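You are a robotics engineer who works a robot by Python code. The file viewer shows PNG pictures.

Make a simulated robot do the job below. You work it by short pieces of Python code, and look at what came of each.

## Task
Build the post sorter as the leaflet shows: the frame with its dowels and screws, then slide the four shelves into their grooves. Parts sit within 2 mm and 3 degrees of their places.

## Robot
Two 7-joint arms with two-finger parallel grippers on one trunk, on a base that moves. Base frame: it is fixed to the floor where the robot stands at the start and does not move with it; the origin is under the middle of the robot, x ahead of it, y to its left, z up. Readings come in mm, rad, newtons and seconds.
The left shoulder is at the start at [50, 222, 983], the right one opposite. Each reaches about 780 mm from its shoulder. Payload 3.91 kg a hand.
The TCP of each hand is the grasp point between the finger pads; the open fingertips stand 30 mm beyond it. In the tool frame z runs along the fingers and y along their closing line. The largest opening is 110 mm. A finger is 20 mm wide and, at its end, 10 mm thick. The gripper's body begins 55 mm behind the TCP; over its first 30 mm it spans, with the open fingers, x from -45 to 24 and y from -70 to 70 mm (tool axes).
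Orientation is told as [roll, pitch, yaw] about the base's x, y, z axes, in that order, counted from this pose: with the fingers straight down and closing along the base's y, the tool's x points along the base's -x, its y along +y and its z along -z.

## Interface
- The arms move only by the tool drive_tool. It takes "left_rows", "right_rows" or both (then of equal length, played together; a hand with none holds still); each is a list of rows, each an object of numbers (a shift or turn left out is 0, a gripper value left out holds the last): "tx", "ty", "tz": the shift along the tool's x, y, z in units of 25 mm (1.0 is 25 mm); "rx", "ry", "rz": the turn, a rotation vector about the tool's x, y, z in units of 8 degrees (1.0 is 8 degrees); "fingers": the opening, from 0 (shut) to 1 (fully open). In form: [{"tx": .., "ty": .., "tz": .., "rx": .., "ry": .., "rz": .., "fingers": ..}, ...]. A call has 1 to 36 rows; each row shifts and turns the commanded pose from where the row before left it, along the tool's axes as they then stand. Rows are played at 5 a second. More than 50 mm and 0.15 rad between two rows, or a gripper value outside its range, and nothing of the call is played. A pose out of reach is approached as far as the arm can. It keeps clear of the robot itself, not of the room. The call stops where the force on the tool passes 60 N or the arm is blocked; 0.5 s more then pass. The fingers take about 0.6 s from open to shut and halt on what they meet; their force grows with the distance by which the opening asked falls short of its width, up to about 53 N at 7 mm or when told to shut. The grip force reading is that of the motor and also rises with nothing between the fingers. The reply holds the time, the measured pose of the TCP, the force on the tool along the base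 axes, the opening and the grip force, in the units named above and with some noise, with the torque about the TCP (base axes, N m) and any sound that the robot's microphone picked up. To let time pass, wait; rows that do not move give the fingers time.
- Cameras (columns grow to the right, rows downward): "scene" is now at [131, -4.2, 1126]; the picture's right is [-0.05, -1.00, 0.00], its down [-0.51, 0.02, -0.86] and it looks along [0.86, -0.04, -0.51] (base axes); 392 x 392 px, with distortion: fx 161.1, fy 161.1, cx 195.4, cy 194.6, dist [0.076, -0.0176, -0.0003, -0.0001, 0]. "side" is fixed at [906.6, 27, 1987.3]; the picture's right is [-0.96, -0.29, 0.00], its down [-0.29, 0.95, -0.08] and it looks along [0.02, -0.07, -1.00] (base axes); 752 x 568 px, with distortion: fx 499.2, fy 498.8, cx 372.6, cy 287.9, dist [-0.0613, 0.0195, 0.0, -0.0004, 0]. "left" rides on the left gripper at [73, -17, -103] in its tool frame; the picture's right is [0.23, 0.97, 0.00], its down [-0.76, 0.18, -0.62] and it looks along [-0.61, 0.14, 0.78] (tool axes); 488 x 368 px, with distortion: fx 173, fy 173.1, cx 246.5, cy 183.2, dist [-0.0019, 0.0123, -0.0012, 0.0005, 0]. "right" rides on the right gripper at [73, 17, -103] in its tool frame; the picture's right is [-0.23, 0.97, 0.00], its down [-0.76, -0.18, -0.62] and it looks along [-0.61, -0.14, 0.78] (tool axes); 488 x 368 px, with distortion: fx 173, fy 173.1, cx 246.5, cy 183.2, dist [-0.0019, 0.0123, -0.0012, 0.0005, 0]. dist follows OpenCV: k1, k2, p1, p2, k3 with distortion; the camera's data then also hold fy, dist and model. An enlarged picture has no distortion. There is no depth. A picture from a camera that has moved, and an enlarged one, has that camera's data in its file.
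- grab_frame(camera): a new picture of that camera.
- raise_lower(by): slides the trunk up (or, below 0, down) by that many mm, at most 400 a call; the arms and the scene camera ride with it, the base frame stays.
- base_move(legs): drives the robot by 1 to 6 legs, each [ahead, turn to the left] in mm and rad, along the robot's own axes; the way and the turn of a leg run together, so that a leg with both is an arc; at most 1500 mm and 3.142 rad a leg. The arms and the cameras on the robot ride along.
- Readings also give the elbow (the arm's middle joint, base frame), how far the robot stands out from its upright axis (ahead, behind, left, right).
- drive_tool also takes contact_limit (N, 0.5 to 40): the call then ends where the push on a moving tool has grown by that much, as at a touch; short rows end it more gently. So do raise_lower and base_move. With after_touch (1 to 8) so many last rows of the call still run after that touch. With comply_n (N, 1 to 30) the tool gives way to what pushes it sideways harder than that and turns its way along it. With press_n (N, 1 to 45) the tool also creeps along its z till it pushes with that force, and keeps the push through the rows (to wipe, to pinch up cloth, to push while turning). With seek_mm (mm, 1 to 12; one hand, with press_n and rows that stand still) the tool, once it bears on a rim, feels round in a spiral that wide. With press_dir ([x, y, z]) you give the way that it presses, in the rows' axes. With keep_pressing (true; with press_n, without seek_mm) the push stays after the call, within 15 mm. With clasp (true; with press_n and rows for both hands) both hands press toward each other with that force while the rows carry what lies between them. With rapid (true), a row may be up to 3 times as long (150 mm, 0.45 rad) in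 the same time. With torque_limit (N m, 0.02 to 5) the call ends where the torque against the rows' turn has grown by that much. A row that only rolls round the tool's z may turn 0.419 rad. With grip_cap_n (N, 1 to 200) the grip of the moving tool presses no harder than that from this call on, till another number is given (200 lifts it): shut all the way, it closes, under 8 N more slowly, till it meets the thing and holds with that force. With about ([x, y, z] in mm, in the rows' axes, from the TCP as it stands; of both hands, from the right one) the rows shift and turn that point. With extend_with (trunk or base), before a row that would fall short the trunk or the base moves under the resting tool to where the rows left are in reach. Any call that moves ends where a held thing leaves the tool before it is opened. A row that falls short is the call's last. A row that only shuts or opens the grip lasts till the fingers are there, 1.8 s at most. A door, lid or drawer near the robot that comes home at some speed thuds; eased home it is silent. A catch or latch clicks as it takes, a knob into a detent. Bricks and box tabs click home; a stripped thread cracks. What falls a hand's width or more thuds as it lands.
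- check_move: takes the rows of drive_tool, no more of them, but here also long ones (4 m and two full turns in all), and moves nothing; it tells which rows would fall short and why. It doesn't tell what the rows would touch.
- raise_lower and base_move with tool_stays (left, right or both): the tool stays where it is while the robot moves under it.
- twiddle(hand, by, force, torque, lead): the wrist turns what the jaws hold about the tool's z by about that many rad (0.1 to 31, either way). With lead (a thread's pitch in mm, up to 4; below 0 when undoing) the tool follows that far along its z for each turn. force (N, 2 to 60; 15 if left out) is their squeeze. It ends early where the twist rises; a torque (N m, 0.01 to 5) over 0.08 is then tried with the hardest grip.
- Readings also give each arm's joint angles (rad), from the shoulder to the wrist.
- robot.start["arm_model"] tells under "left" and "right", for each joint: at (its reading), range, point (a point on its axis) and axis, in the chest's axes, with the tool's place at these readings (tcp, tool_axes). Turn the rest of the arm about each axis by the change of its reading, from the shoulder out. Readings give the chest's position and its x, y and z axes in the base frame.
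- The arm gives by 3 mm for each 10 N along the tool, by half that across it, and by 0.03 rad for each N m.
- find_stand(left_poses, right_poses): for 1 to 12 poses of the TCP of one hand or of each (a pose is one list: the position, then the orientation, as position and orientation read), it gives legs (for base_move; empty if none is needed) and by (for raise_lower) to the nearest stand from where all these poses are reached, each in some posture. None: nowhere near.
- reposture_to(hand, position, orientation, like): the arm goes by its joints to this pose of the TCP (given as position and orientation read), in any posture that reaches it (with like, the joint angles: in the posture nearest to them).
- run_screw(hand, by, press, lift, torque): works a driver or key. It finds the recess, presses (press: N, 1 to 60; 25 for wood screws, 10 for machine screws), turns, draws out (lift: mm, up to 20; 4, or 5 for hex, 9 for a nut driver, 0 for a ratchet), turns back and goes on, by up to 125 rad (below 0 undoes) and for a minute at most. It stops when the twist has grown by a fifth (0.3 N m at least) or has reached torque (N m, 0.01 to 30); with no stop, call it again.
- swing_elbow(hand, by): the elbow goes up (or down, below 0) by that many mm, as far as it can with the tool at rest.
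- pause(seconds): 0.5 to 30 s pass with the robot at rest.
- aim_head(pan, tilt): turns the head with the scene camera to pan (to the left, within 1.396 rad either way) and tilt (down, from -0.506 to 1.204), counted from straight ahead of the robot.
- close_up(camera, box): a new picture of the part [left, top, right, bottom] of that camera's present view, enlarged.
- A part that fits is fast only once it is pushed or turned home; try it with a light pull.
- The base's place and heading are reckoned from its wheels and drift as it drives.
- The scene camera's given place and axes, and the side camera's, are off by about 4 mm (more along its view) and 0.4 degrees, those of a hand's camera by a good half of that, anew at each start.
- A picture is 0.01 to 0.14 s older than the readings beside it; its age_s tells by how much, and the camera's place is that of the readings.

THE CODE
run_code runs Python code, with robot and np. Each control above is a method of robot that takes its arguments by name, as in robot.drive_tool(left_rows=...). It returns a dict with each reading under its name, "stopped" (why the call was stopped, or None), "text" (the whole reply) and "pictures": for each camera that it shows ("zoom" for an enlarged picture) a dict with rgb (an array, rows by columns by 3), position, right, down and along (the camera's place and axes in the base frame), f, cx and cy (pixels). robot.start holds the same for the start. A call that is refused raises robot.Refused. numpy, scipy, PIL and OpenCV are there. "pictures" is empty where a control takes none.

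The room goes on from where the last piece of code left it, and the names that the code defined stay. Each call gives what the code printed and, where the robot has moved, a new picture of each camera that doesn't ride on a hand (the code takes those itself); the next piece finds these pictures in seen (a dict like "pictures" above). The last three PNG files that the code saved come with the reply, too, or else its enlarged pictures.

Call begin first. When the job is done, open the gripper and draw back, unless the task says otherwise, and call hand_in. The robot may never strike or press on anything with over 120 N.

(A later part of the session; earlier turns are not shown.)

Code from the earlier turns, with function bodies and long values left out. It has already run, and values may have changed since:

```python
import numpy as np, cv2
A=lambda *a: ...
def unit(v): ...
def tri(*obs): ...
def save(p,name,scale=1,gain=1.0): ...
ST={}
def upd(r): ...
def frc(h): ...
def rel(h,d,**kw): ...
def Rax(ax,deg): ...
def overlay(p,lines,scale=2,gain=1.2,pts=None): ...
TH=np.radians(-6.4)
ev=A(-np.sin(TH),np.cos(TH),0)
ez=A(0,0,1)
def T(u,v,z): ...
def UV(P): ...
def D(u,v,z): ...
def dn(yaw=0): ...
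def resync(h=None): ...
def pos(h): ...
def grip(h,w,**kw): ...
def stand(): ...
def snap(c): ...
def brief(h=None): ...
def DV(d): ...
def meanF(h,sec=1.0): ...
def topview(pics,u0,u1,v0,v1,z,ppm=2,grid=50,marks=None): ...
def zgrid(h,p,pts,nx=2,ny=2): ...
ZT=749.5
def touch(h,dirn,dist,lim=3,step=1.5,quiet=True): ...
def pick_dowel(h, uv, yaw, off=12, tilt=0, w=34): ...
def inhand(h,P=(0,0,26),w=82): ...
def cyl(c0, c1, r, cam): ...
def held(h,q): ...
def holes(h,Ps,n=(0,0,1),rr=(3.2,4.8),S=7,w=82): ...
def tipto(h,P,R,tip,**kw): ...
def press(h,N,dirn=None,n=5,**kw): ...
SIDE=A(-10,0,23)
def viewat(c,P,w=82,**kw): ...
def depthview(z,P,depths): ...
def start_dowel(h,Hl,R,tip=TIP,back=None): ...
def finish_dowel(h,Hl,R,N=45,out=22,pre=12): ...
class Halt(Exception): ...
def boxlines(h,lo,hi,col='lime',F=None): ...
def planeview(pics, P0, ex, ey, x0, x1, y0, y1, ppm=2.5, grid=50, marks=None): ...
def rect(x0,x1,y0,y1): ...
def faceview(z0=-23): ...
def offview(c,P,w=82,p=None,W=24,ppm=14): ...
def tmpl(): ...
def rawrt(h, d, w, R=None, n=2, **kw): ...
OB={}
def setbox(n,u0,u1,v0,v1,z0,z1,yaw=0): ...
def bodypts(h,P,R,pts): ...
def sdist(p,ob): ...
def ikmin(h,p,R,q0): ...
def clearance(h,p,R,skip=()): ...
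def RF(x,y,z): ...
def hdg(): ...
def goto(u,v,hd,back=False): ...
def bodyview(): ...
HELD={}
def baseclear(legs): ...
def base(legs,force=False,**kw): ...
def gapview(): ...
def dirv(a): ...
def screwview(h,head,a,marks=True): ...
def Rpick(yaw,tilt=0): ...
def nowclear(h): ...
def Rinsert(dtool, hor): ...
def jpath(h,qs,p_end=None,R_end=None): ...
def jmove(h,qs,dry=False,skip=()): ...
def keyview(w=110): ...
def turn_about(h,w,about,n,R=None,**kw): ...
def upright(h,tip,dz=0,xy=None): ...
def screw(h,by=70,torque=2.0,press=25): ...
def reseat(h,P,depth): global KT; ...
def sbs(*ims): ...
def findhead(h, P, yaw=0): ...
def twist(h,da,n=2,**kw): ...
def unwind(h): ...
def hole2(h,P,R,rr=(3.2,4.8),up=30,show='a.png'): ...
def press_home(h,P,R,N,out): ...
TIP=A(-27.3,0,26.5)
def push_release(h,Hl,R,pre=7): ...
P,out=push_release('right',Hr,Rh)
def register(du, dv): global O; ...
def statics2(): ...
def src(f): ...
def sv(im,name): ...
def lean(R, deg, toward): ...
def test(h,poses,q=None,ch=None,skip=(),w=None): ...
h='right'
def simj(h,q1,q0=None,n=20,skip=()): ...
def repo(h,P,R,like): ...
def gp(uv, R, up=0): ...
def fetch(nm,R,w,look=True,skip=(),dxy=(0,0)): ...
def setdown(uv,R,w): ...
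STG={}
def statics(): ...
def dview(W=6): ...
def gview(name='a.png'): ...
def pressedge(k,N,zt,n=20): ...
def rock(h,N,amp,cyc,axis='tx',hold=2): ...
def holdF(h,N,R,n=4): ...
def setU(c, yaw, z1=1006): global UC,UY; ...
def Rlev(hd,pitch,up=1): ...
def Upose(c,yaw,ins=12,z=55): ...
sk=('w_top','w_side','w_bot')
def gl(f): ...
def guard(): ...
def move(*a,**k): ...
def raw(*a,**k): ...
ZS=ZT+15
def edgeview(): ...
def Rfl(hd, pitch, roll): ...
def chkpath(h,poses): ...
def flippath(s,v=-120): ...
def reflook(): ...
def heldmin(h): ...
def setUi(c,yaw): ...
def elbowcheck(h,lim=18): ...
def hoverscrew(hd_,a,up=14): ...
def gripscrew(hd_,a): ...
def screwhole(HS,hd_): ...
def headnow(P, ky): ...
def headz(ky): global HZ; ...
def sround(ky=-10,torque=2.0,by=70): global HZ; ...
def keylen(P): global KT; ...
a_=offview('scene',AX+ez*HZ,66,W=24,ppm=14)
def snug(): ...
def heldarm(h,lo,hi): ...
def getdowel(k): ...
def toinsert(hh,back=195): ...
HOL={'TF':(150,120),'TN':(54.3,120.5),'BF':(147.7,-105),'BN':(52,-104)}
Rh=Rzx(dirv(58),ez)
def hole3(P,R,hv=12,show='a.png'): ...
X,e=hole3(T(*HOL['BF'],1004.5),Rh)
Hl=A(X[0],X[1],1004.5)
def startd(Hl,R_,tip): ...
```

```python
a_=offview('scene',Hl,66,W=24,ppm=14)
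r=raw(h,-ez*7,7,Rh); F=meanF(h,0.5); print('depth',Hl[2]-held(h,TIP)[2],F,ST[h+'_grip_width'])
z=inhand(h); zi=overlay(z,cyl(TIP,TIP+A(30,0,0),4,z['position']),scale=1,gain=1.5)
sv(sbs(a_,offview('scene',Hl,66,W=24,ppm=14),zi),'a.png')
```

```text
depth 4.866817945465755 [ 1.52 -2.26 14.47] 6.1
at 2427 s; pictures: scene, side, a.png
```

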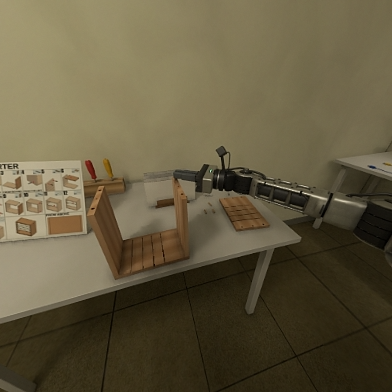

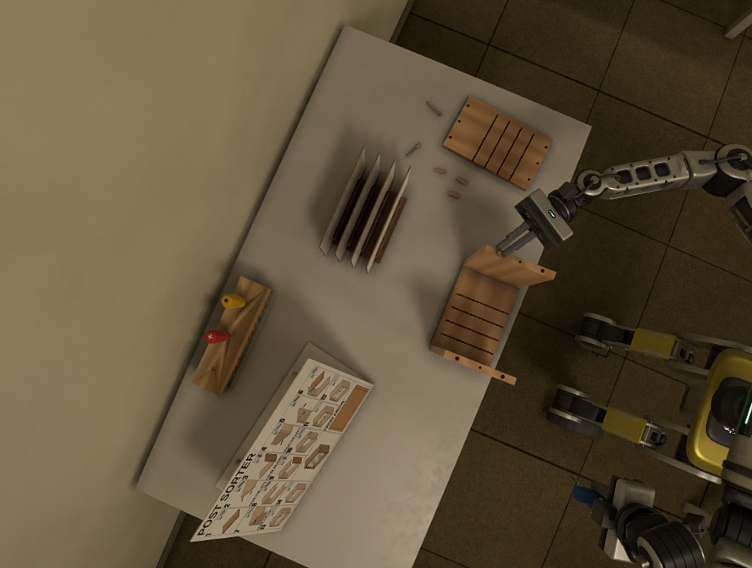

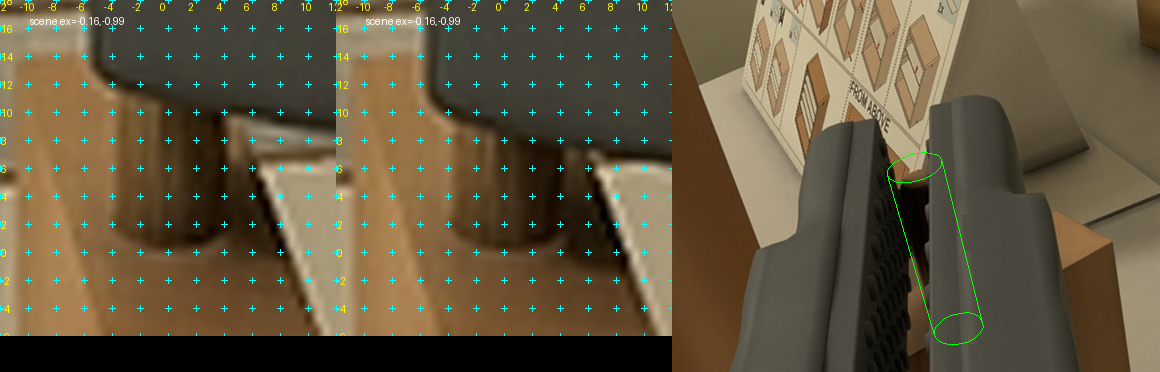

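```python
def push2(Hl,R_,tip,axp,want=7.5):
    for i in range(4):
        F=meanF(h,0.5); dep=Hl[2]-held(h,tip)[2]; print('depth %.1f'%dep,F)
        if dep>=want: break
        if F[2]>26 or (F[2]>13 and dep<2.5): raise Halt('not in')
        r=raw(h,D(F[0],F[1],0)*0.3-ez*7,7,R_)
        if r['stopped']: raise Halt('stopped')
    if dep<5: raise Halt('not in')
    ax=held(h,axp); grip(h,24); HELD[h]=[]; upd(robot.pause(seconds=0.5)); resync(h); rel(h,ez*35,skip=sk)
    return A(ax[0],ax[1],Hl[2]),30-dep
P,out=push2(Hl,Rh,TIP,(-14,0,TIP[2])); print(UV(P),out)
a_=offview('scene',Hl+ez*8,66,W=24,ppm=14)
press_home(h,P,Rh,45,out-1)
move(h,Hl-Rh[:,1]*30+ez*50-Rh[:,2]*60,Rh); upd(robot.pause(seconds=0.5))
sv(sbs(a_,viewat(h,Hl)),'a.png')
```

```text
depth 4.9 [ 2.08 -1.87 14.66]
depth 6.7 [ 1.5  -0.86 20.29]
depth 9.6 [-0.77 -0.52 26.07]
  !err right [ -0.79   2.53 -11.7 ] 0.022
right uvz [ 134.6 -128.5 1037.4] z-> [0.532, 0.847, -0.005] F [-0.1  1.2 -0.2] T [ 0.03 -0.02  0.01] w 24.1 g 0.1 q [ 1.26  0.85 -1.33  1.45 -0.18  0.43 -1.61]
Traceback (most recent call last):
  File "code242", line 9, in push2
    ax=held(h,axp); grip(h,24); HELD[h]=[]; upd(robot.pause(seconds=0.5)); resync(h); rel(h,ez*35,skip=sk)
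                                                                                      ~~~^^^^^^^^^^^^^^^^^
  File "code184", line 13, in move
    def move(*a,**k): guard(); return _mv(*a,**k)
                                      ~~~^^^^^^^^
  File "code64", line 50, in move
    return _move(h,p,R,**kw)
  File "code47", line 17, in move
    if np.linalg.norm(e)>9 or ea>0.06: brief(h); raise Halt('off target')
                                                 ^^^^^^^^^^^^^^^^^^^^^^^^
Halt: off target
at 2434 s; pictures: scene, side
```

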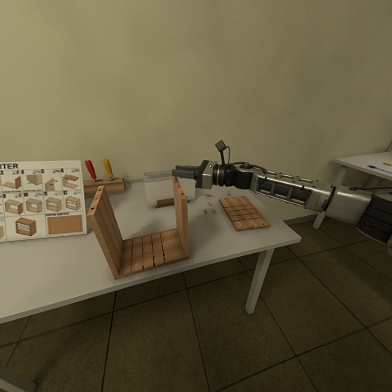

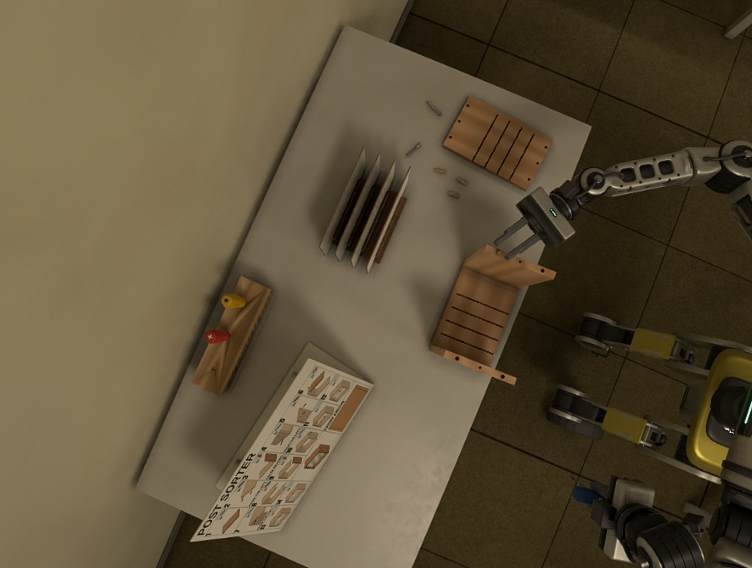

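```python
resync(h); tipto(h,Hl+ez*34,Rh,SIDE,skip=sk); upd(robot.pause(seconds=0.5))
a_=offview('scene',Hl+ez*8,66,W=24,ppm=14)
press_home(h,Hl,Rh,45,20)
move(h,Hl-Rh[:,1]*30+ez*50-Rh[:,2]*60,Rh); upd(robot.pause(seconds=0.5))
sv(sbs(a_,viewat(h,Hl)),'a.png')
```

```text
top at True 16.418406941869307
press [ 137.3 -125.4 1027.1] F [ 2.1 -0.4 22.7] None []
press [ 136.9 -125.5 1021.1] F [ 3.2 -0.7 41.3] None []
top at 8.302245197331672
at 2448 s; pictures: scene, side, a.png
```

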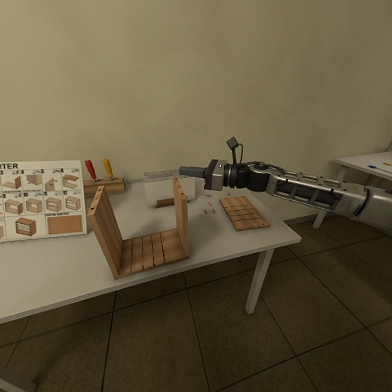

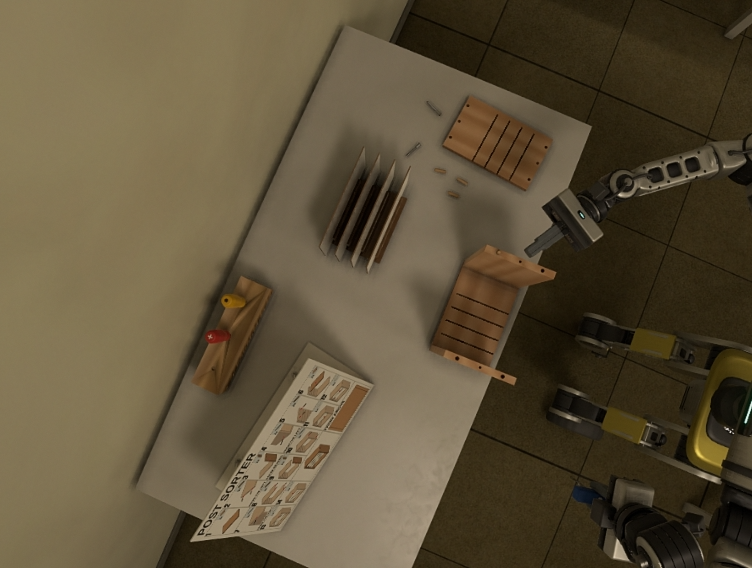

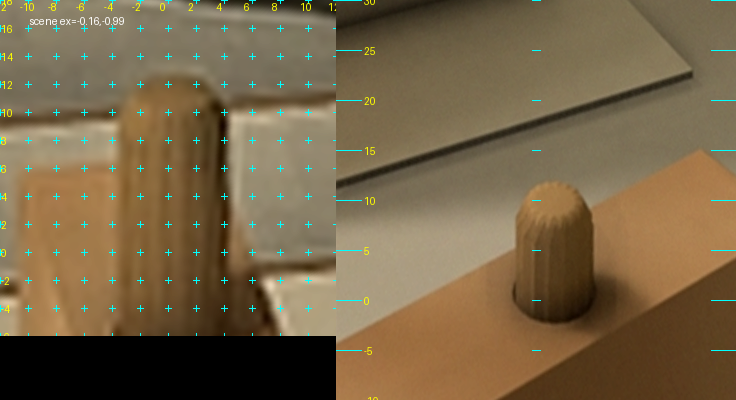

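```python
def topick(fw=195):
    move(h,pos(h)+ez*45); move(h,T(0,-170,1110),Rlev(15,10,1)); move(h,T(-10,-220,1110),Rfl(15,60,150)); move(h,T(-40,-300,1090),dn(100),fingers=34/110)
    base([[fw,0]]); stand(); move(h,T(190,-290,1000),dn(30)); elbowcheck(h)
def getdowel(k,tilt=0,off=12):
    c,a=STG[k]; a=a-1.2
    move(h,T(c[0]-30,c[1]-5,900),Rpick(a,tilt)); grip(h,34,grip_cap_n=200)
    o=pick_dowel(h,c,a,off=off,tilt=tilt); t=np.radians(tilt)
    dd=A(-np.cos(t),0,np.sin(t)); up=A(-np.sin(t),0,-np.cos(t)); tip=(off+15.8)*dd+(3.6-10*np.sin(t))*up+A(0,0,30); HELD[h]=[tip]
    z=inhand(h); zi=overlay(z,cyl(tip,tip-dd*30,4,z['position']),scale=1,gain=1.5)
    move(h,T(170,-290,1000),dn(30)); elbowcheck(h); return sbs(o,zi),tip,dd
topick()
im,tip,dd=getdowel('d5',8,10); sv(im,'a.png'); print(tip,dd)
```

```text
stand uv [-275.    1. 1108.] heading 0.1
  elbow [ -54. -442. 1210.] clear 207 [ 2.16  0.89 -2.13  1.63  1.92 -1.48  0.1 ]
dowel [ 310.16 -306.  ] 8.89047347901237 (np.float64(33.2), np.float64(8.4))
  near: right [ 296. -308.  795.] {('finger', 'sideB'): -1}
Traceback (most recent call last):
  File "code244", line 7, in getdowel
    o=pick_dowel(h,c,a,off=off,tilt=tilt); t=np.radians(tilt)
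  File "code31", line 18, in pick_dowel
    move(h,tip+ez*14-R[:,2]*30,R,fingers=w/110)
    ~~~~^^^^^^^^^^^^^^^^^^^^^^^^^^^^^^^^^^^^^^^
  File "code184", line 13, in move
    def move(*a,**k): guard(); return _mv(*a,**k)
                                      ~~~^^^^^^^^
  File "code64", line 49, in move
    if not force and any(v<(8 if k[0] in('upper','fore') else 0) for k,v in w.items()): raise Halt('clearance')
                                                                                        ^^^^^^^^^^^^^^^^^^^^^^^
Halt: clearance
at 2463 s; pictures: scene, side, 2655_zoom.png
```

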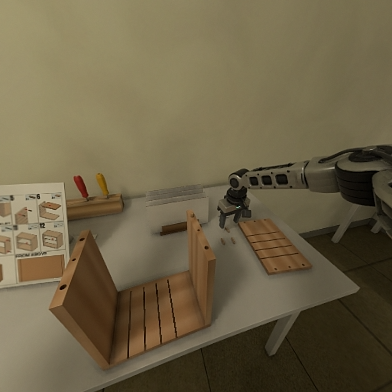

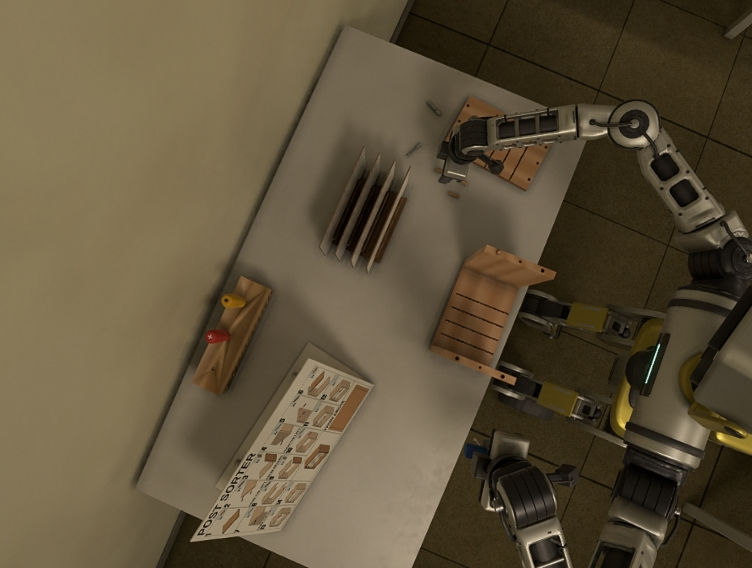

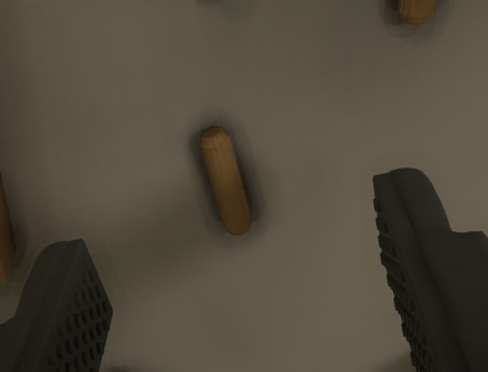

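```python
SB=[(208.7,-429),-6.5]
_statics3=statics
def statics():
    _statics3()
    if SB: OB['sideB']=(T(*SB[0],757),Rax(ez,np.degrees(TH)+SB[1]),A(121,76,8))
    else: OB.pop('sideB',None)
statics(); STG['d5']=(A(310.2,-306),10.1)
im,tip,dd=getdowel('d5',8,10); sv(im,'a.png'); print(tip,dd)
```

```text
dowel [ 310.74 -306.7 ] 8.812307610614312 (np.float64(33.1), np.float64(8.2))
dowel [ 310.77 -306.31] 8.44955274878974 (np.float64(33.7), np.float64(8.4))
touch True [ 297.15 -308.45  781.  ]
w 6.0 F [ 0.6  0.  -0.3]
w 6.0
  elbow [ -68. -457. 1195.] clear 208 [ 2.13  0.97 -2.04  1.73  1.87 -1.52  0.16]
[-25.86   0.    31.4 ] [-0.99  0.    0.14]
at 2473 s; pictures: scene, side, a.png
```

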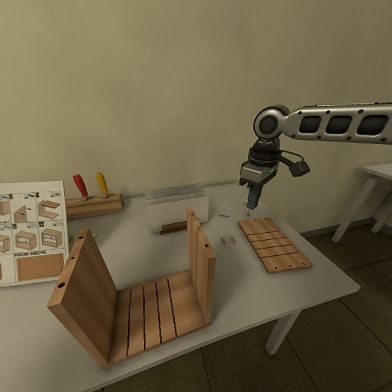

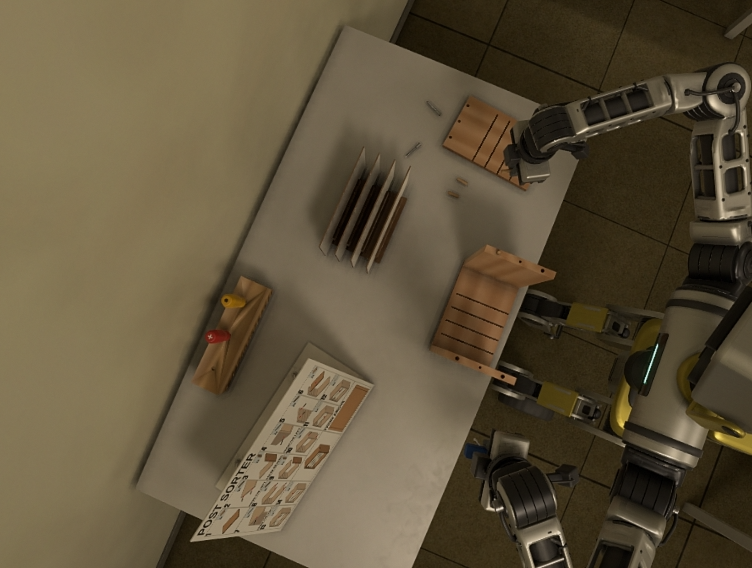

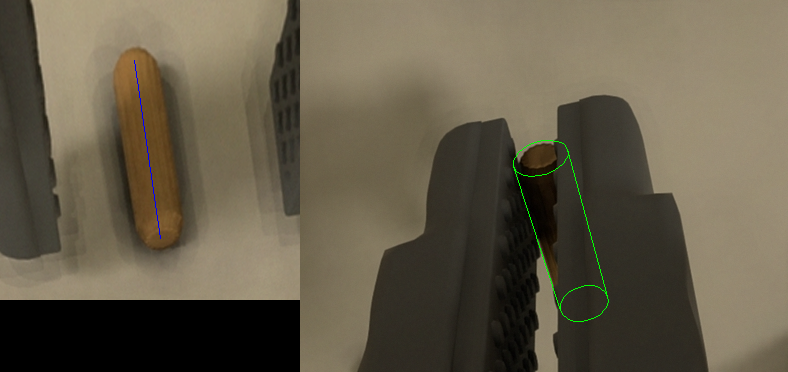

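```python
toinsert(15)
Rh=Rinsert(dd,dirv(28)); print(DV(Rh[:,2]))
move(h,T(40,40,1110),Rlev(15,35,1))
X,e=hole3(T(*HOL['TF'],1004.5)+D(-0.8,-1.2,0),Rh,hv=18); Hl=A(X[0],X[1],1004.5); elbowcheck(h)
test(h,[(Hl-ez*8-Rh@tip,Rh)])
```

```text
stand uv [-469.    2. 1105.] heading 0.4
[ 2.13  0.98 -1.76  2.23  1.13 -1.11 -1.97]
[ 0.87  0.46 -0.14]
  hole [ 150.28  119.58 1004.5 ] r 3.94 sc 1.00
  hole [ 150.2   118.42 1004.5 ] r 3.96 sc 1.00
[ 150.71  119.18 1003.63] [0.49, 0.49]
  elbow [-128. -230. 1168.] clear 90 [ 1.8   0.1  -1.93  1.58  0.15 -0.9  -1.26]
[ 126.  106. 1026.] q [ 1.42  0.19 -1.56  1.52  0.01 -0.85 -1.66] err 0.0 marg 0.59 sw 452 elb [-128. -257. 1063.] {('body', 'w_top'): 10, ('finger', 'w_top'): 7}
at 2490 s; pictures: scene, side, a.png
```

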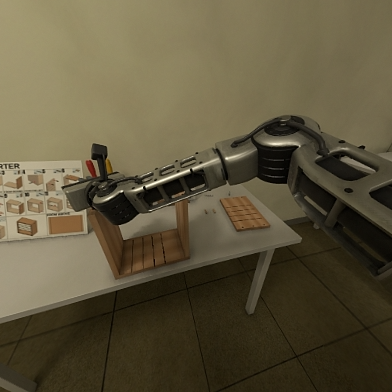

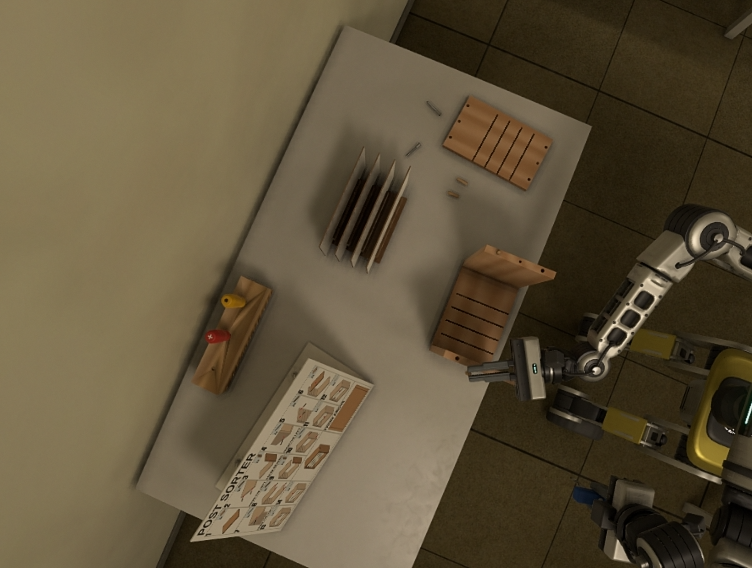

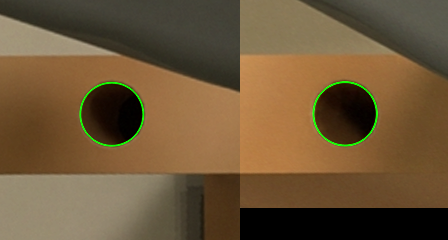

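```python
def startd(Hl,R_,tip,cam='scene'):
    b=unit(-R_[:,2]*A(1,1,0))
    tipto(h,Hl+ez*10+b*15,R_,tip,skip=sk); tipto(h,Hl+ez*3.5,R_,tip,step=10); upd(robot.pause(seconds=0.5))
    w_=66 if cam=='scene' else 82; a_=offview(cam,Hl,w_,W=24,ppm=14)
    touch(h,-ez,14,lim=4,step=1.0); d=Hl[2]-held(h,tip)[2]; print('depth %.1f'%d,meanF(h,0.5))
    sv(sbs(a_,offview(cam,Hl,w_,W=24,ppm=14)),'b.png'); return d
def push2(Hl,R_,tip,axp,want=6.0):
    tot=0
    for i in range(4):
        F=meanF(h,0.5); dep=Hl[2]-held(h,tip)[2]; print('depth %.1f'%dep,F)
        if dep>=want: break
        if F[2]>26 or (F[2]>13 and dep<2.5): raise Halt('not in')
        r=raw(h,D(F[0],F[1],0)*0.3-ez*6,6,R_); tot+=6
        if r['stopped']: raise Halt('stopped')
    if dep<5: raise Halt('not in')
    ax=held(h,axp); t=R_.T@(ez*F[2]*0.45)/25/2
    upd(robot.drive_tool(right_rows=[dict(tx=float(t[0]),ty=float(t[1]),tz=float(t[2]))]*2+[{'fingers':24/110}])); HELD[h]=[]; upd(robot.pause(seconds=0.5)); resync(h); print('released',frc(h))
    raw(h,ez*40,4,R_)
    return A(ax[0],ax[1],Hl[2]),30-dep
Hl=T(150.3,118.7,1004.5)
d=startd(Hl,Rh,tip,'left')
```

```text
depth 4.2 [-0.78  1.51 -0.77]
at 2495 s; pictures: scene, side, b.png
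```

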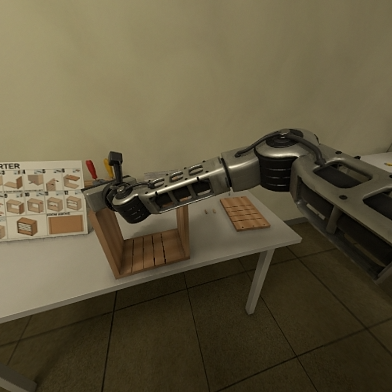

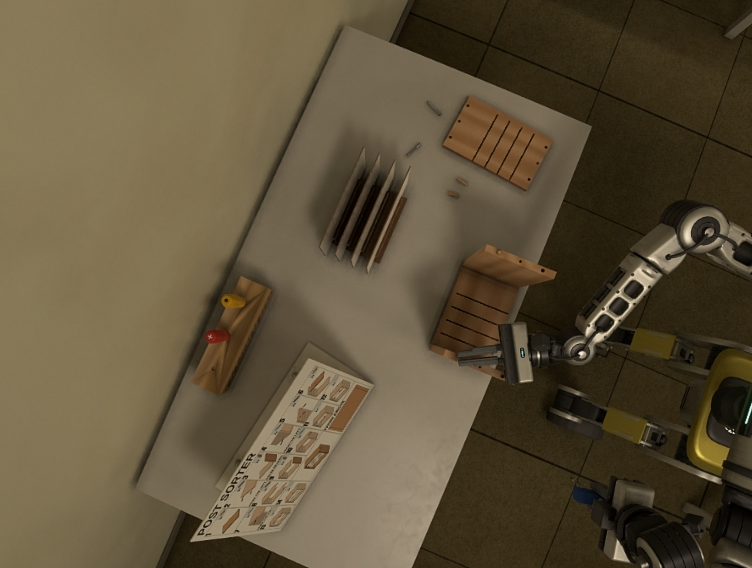

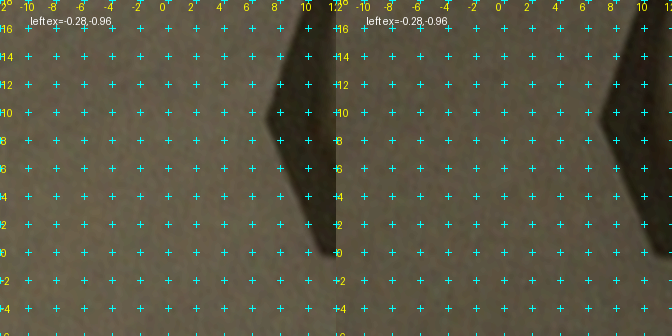

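```python
P,out=push2(Hl,Rh,tip,tip-dd*12,want=7); print(UV(P),out)
Rq=Rlev(28,9,1)
tipto(h,Hl-Rq[:,1]*30+ez*42-dirv(28)*45,Rq,SIDE,skip=sk); upd(robot.pause(seconds=0.5)); a_=viewat(h,Hl)
grip(h,0); resync(h); tipto(h,Hl+ez*40,Rq,SIDE,skip=sk)
press_home(h,Hl,Rq,45,out-0.5)
tipto(h,Hl-Rq[:,1]*30+ez*42-dirv(28)*45,Rq,SIDE,skip=sk); upd(robot.pause(seconds=0.5))
sv(sbs(a_,viewat(h,Hl)),'a.png')
```

```text
depth 4.2 [0.31 2.39 0.26]
depth 4.9 [-2.08 -1.18  8.53]
depth 7.2 [-1.84 -0.67 11.19]
released [ 0.  -0.3  0.1]
[ 149.81  117.96 1004.5 ] 22.804088914218255
top at True 22.647573775743695
press [ 131.6  109.8 1032.4] F [-0.1  0.5 21.4] None []
press [ 131.7  108.9 1025.8] F [ 0.1  0.7 41.3] None []
top at 9.438664236802765
at 2517 s; pictures: scene, side, a.png
```

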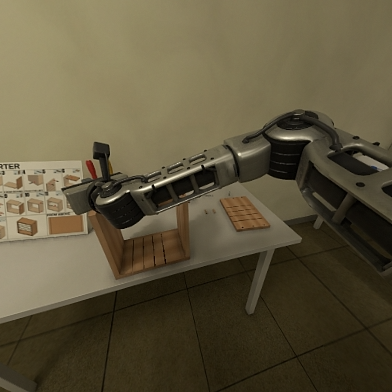

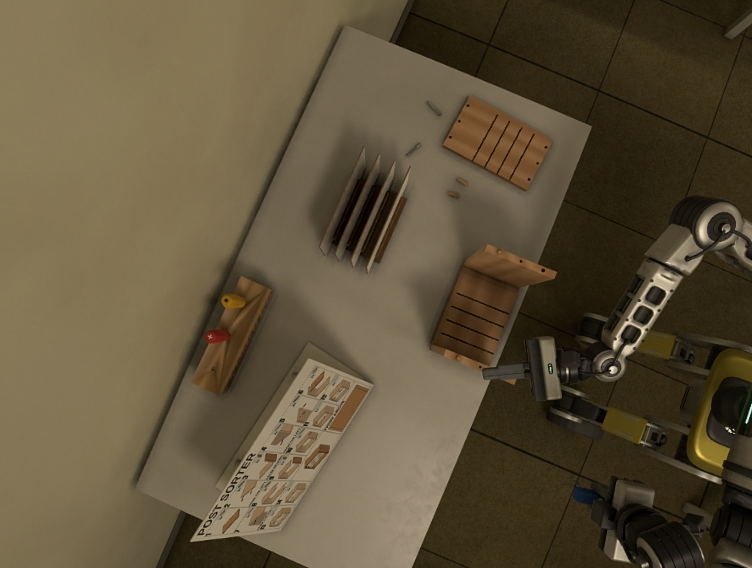

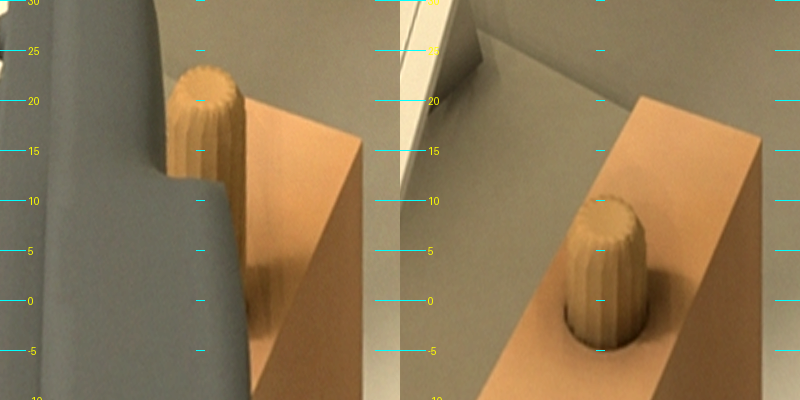

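```python
HOL['TN']=(54.3+0.3,120.5-1.3); HOL['BN']=(52-0.8,-104-1.1)
STG['d6']=(A(258,-258.5),-0.8); STG['d8']=(A(250,-299),-5.8)
topick(); im,tip,dd=getdowel('d6',8,10)
toinsert(15); Rh=Rinsert(dd,dirv(25))
move(h,T(-10,40,1110),Rlev(15,35,1))
X,e=hole3(T(*HOL['TN'],1004.5),Rh,hv=15,show='b.png'); elbowcheck(h); sv(im,'a.png')
```

```text
stand uv [-277.    1. 1104.] heading -0.2
  elbow [ -55. -439. 1213.] clear 207 [ 2.19  0.87 -2.16  1.62  1.94 -1.47  0.1 ]
dowel [ 258.45 -262.25] -2.489965115588531 (np.float64(33.2), np.float64(8.2))
dowel [ 258.79 -263.48] -2.798019855971772 (np.float64(33.9), np.float64(8.5))
touch True [ 244.48 -262.33  780.8 ]
w 5.8 F [ 0.  -0.3  0.4]
w 5.8
  elbow [ -67. -457. 1187.] clear 206 [ 2.1   0.97 -2.    1.72  1.86 -1.56  0.15]
stand uv [-474.    1. 1102.] heading 0.0
[ 2.07  0.97 -1.68  2.2   1.14 -1.14 -2.01]
  hole [  54.53  116.77 1004.5 ] r 3.97 sc 1.00
  hole [  53.88  116.48 1004.5 ] r 3.95 sc 1.00
[  54.72  116.8  1003.58] [0.02, 0.02]
  elbow [-141. -220. 1196.] clear 166 [ 1.92  0.05 -1.95  1.9   0.25 -1.26 -1.16]
at 2555 s; pictures: scene, side, b.png, a.png
```

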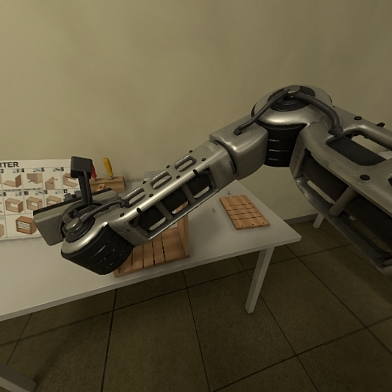

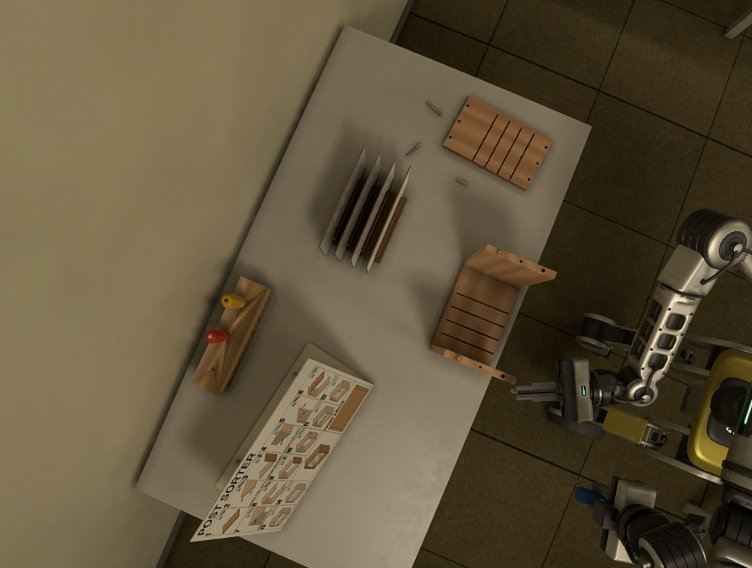

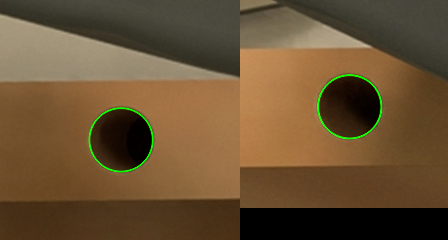

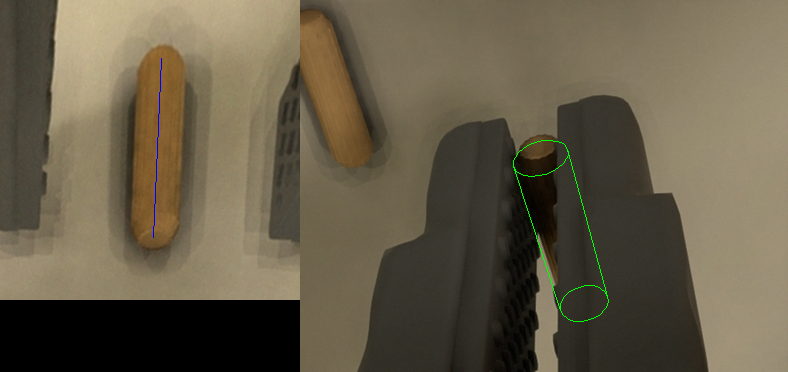

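```python
tip=tip-dd*1.5; Hl=T(54.4,116.7,1004.5)
d=startd(Hl,Rh,tip,'scene'); brief(h)
```

```text
depth 4.2 [-0.97  0.07  0.63]
right uvz [  27.7  105.5 1028.8] z-> [0.897, 0.42, -0.139] F [-1.2 -0.   0.8] T [0.01 0.01 0.02] w 5.8 g 53.2 q [ 1.87  0.1  -2.01  1.88  0.16 -1.2  -1.12]
at 2560 s; pictures: scene, side, b.png
```

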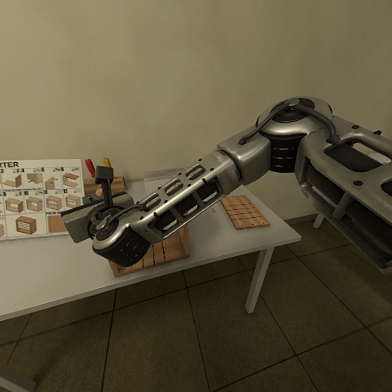

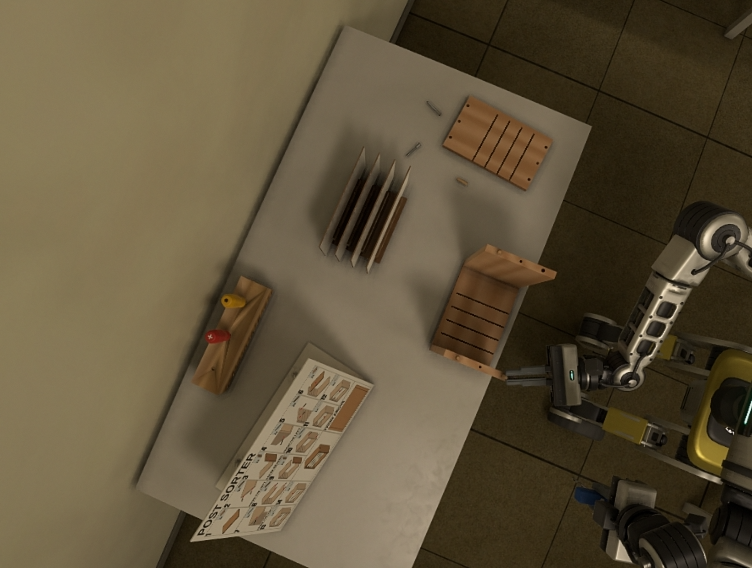

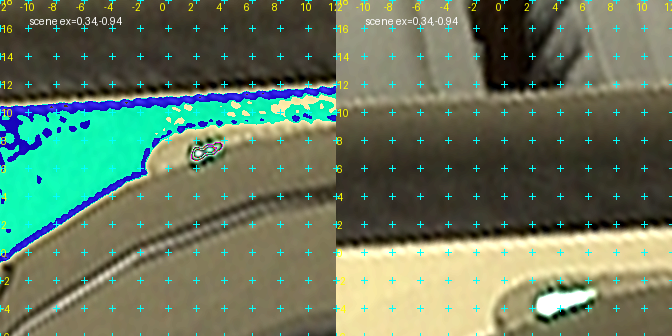

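```python
def finishd(Hl,Rh,tip,dd,hd_):
    P,out=push2(Hl,Rh,tip,tip-dd*12,want=7); print(UV(P),out)
    Rq=Rlev(hd_,9,1); tipto(h,Hl+ez*36,Rq,SIDE,skip=sk); grip(h,0); resync(h)
    press_home(h,Hl,Rq,45,out-0.5)
    tipto(h,Hl-Rq[:,1]*30+ez*42-dirv(hd_)*45,Rq,SIDE,skip=sk); upd(robot.pause(seconds=0.5))
    return viewat(h,Hl)
sv(finishd(Hl,Rh,tip,dd,25),'c.png')
topick(); im,tip,dd=getdowel('d8',8,10)
toinsert(15); Rh=Rinsert(dd,dirv(30))
X,e=hole3(T(*HOL['BN'],1004.5)-ev*2,Rh,hv=15,show='b.png'); elbowcheck(h); sv(im,'a.png')
```

```text
depth 4.2 [-1.12  0.68 -0.37]
depth 5.4 [0.61 1.36 5.92]
depth 9.4 [-2.25  0.21  8.18]
released [0.2 0.3 0.1]
[  52.89  115.52 1004.5 ] 20.592128446685592
top at True 23.752287235330414
press [  36.2  107.4 1032.9] F [-0.1 -0.2 20.7] None []
press [  35.6  106.3 1025.1] F [-2.7 -2.3 41.7] None []
top at 8.93205983874202
stand uv [-280.    1. 1104.] heading 0.2
  elbow [ -56. -438. 1212.] clear 208 [ 2.19  0.87 -2.17  1.6   1.95 -1.47  0.08]
dowel [ 247.8  -305.11] -7.694095854927351 (np.float64(33.2), np.float64(8.4))
dowel [ 247.08 -305.09] -7.840209578664876 (np.float64(33.8), np.float64(8.6))
touch True [ 232.35 -303.14  781.2 ]
w 6.1 F [0.  0.2 0.6]
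w 6.1
  elbow [ -66. -456. 1189.] clear 206 [ 2.1   0.97 -1.99  1.71  1.86 -1.56  0.17]
stand uv [-476.    1. 1103.] heading 0.2
[ 2.07  0.96 -1.7   2.2   1.12 -1.13 -2.  ]
  hole [  49.2  -107.63 1004.5 ] r 3.95 sc 1.00
  hole [  47.53 -108.09 1004.5 ] r 3.95 sc 1.00
[  49.47 -107.39 1002.44] [0.25, 0.25]
  elbow [-260. -467. 1123.] clear 169 [ 1.7   1.04 -1.83  2.33 -0.01 -0.75 -1.5 ]
at 2616 s; pictures: scene, side, c.png, b.png, a.png
```

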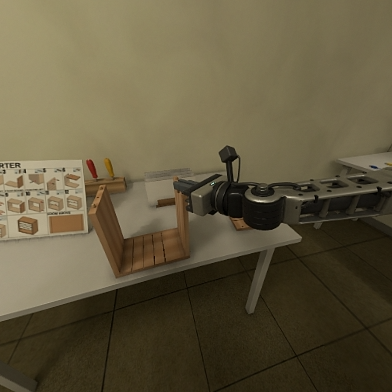

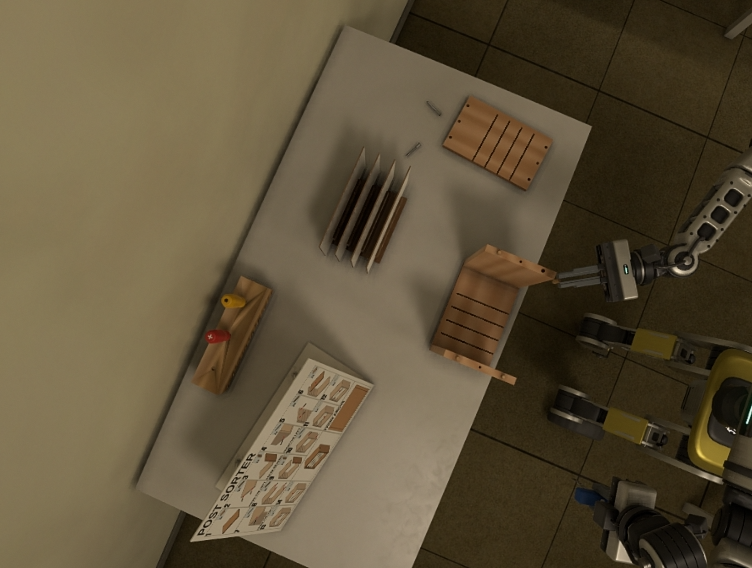

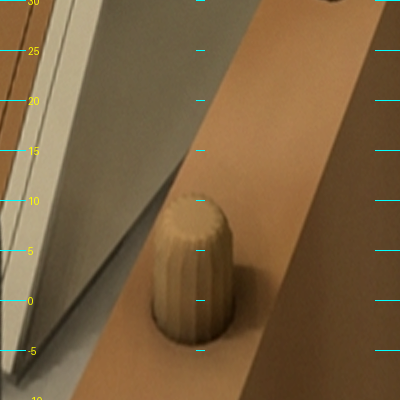

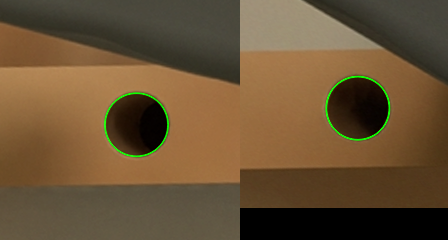

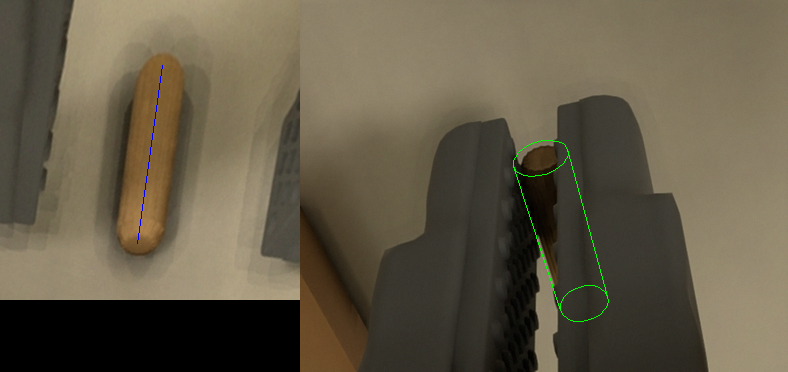

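```python
Hl=T(49.0,-107.6,1004.0)
d=startd(Hl,Rh,tip,'scene'); brief(h)
```

```text
depth 3.7 [-0.34 -1.83 -0.05]
right uvz [  23.4 -120.7 1030.3] z-> [0.86, 0.489, -0.143] F [-1.  -2.4 -0.3] T [-0.03  0.04  0.  ] w 6.1 g 53.3 q [ 1.62  1.05 -1.82  2.23 -0.09 -0.66 -1.47]
at 2621 s; pictures: scene, side, b.png
```

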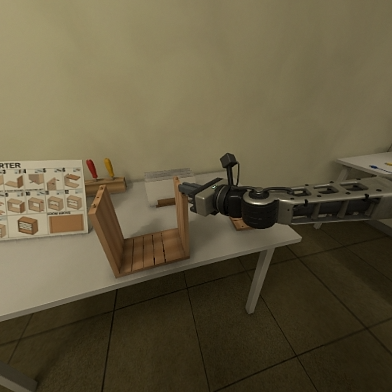

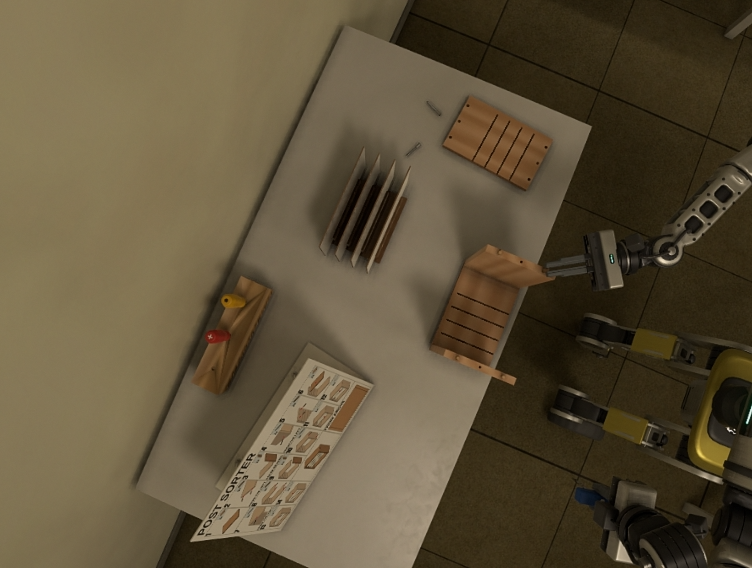

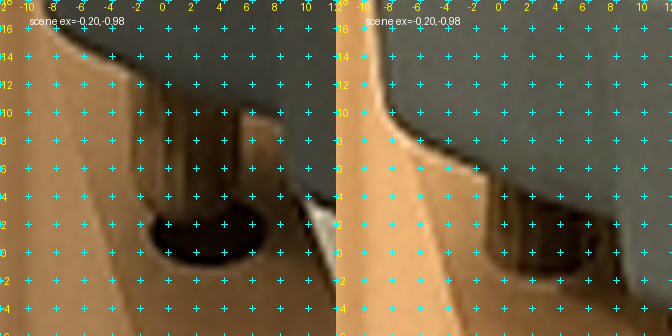

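```python
sv(finishd(Hl,Rh,tip,dd,30),'c.png')
move(h,pos(h)+ez*50); move(h,T(0,-190,1110),Rlev(10,15,1))
sd=snap('side'); zs=zgrid('side',sd,[T(0,-600,ZT),T(450,-600,ZT),T(0,-200,ZT),T(450,-200,ZT)],1,1)
sv(topview([sd]+zs,-40,480,-620,-180,ZT+15,2,50),'a.png')
```

```text
depth 3.7 [-0.44 -1.78 -1.23]
depth 4.2 [-0.51 -1.85  2.56]
depth 9.2 [ 0.51 -0.94  9.29]
released [-0.6 -1.6 -0.5]
[  48.69 -108.42 1004.  ] 20.769319994552234
top at True 24.610032553733618
press [  30.4 -115.6 1031.9] F [ 0.9  1.7 21.3] None []
press [  31.  -116.7 1024.1] F [ 2.3  0.1 41.4] None []
top at 8.386178194171407
at 2642 s; pictures: scene, side, c.png, a.png
```

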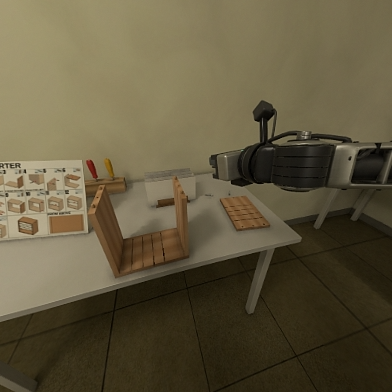

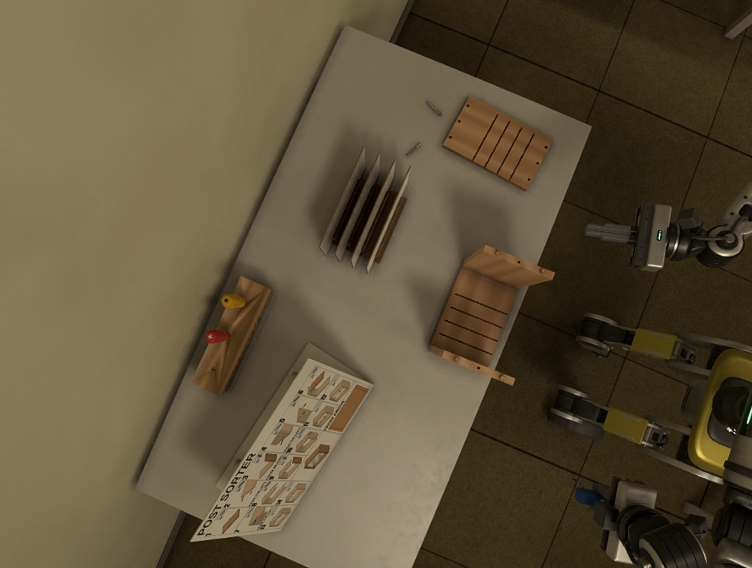

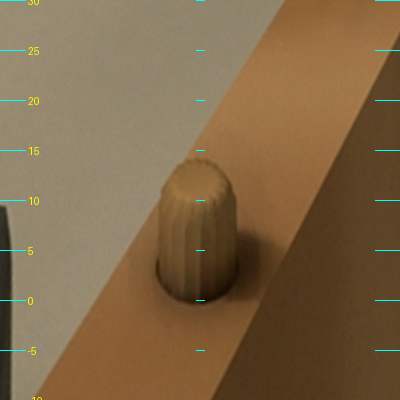

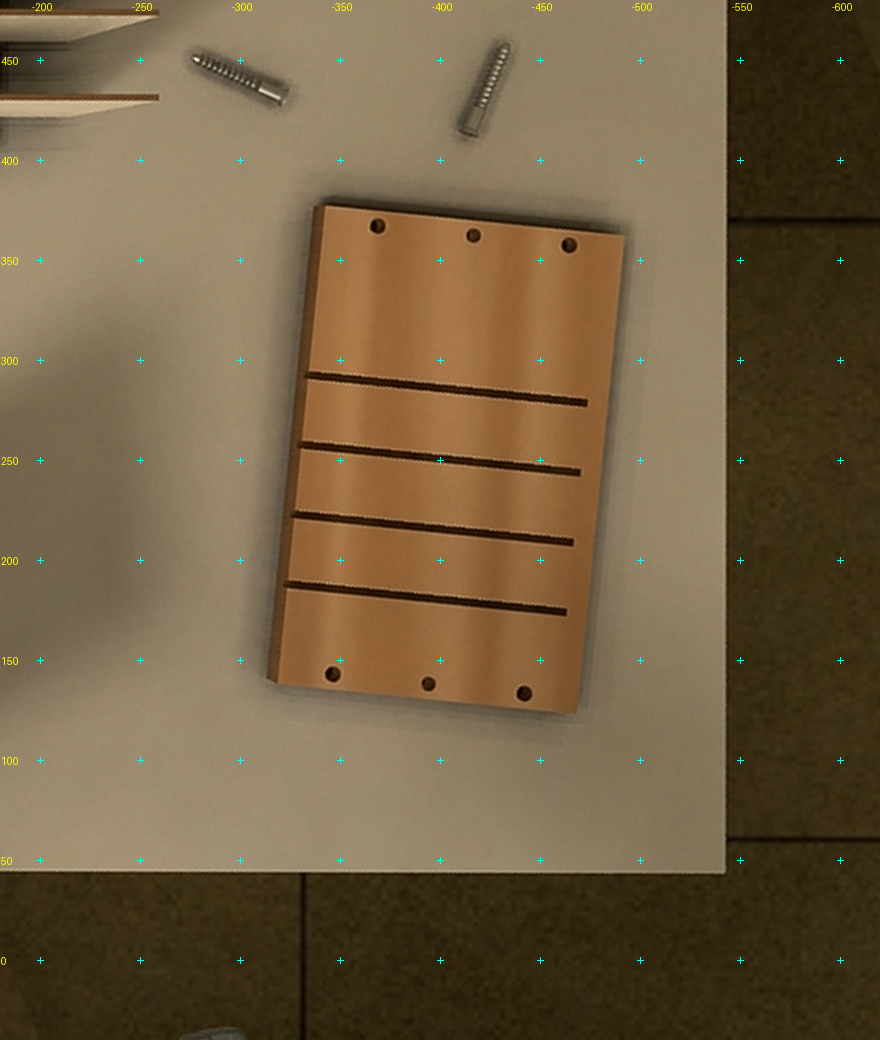

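```python
setU((101,5),-90.5)
for nm in('w_top','w_bot'): c_,Q_,h_=OB[nm]; OB[nm]=(c_+ez*5,Q_,h_+A(0,0,5))
move(h,T(-10,-220,1110),Rfl(15,60,150)); move(h,T(-60,-280,1090),dn(100),fingers=90/110)
goto(-476,-200,0); base([[200,0]]); stand()
move(h,T(170,-480,960),dn(90)); upd(robot.pause(seconds=0.5)); elbowcheck(h)
p=snap(h); save(p,'a.png',2)
sv(topview([p],-30,460,-600,-250,ZS,2.2,50),'b.png')
```

```text
stand uv [-482. -199. 1108.] heading -0.7
stand uv [-282. -203. 1108.] heading -0.7
  elbow [ -58. -656. 1173.] clear 337 [ 1.95  0.94 -1.94  1.74  1.77 -1.48 -0.84]
at 2661 s; pictures: scene, side, a.png, b.png
```

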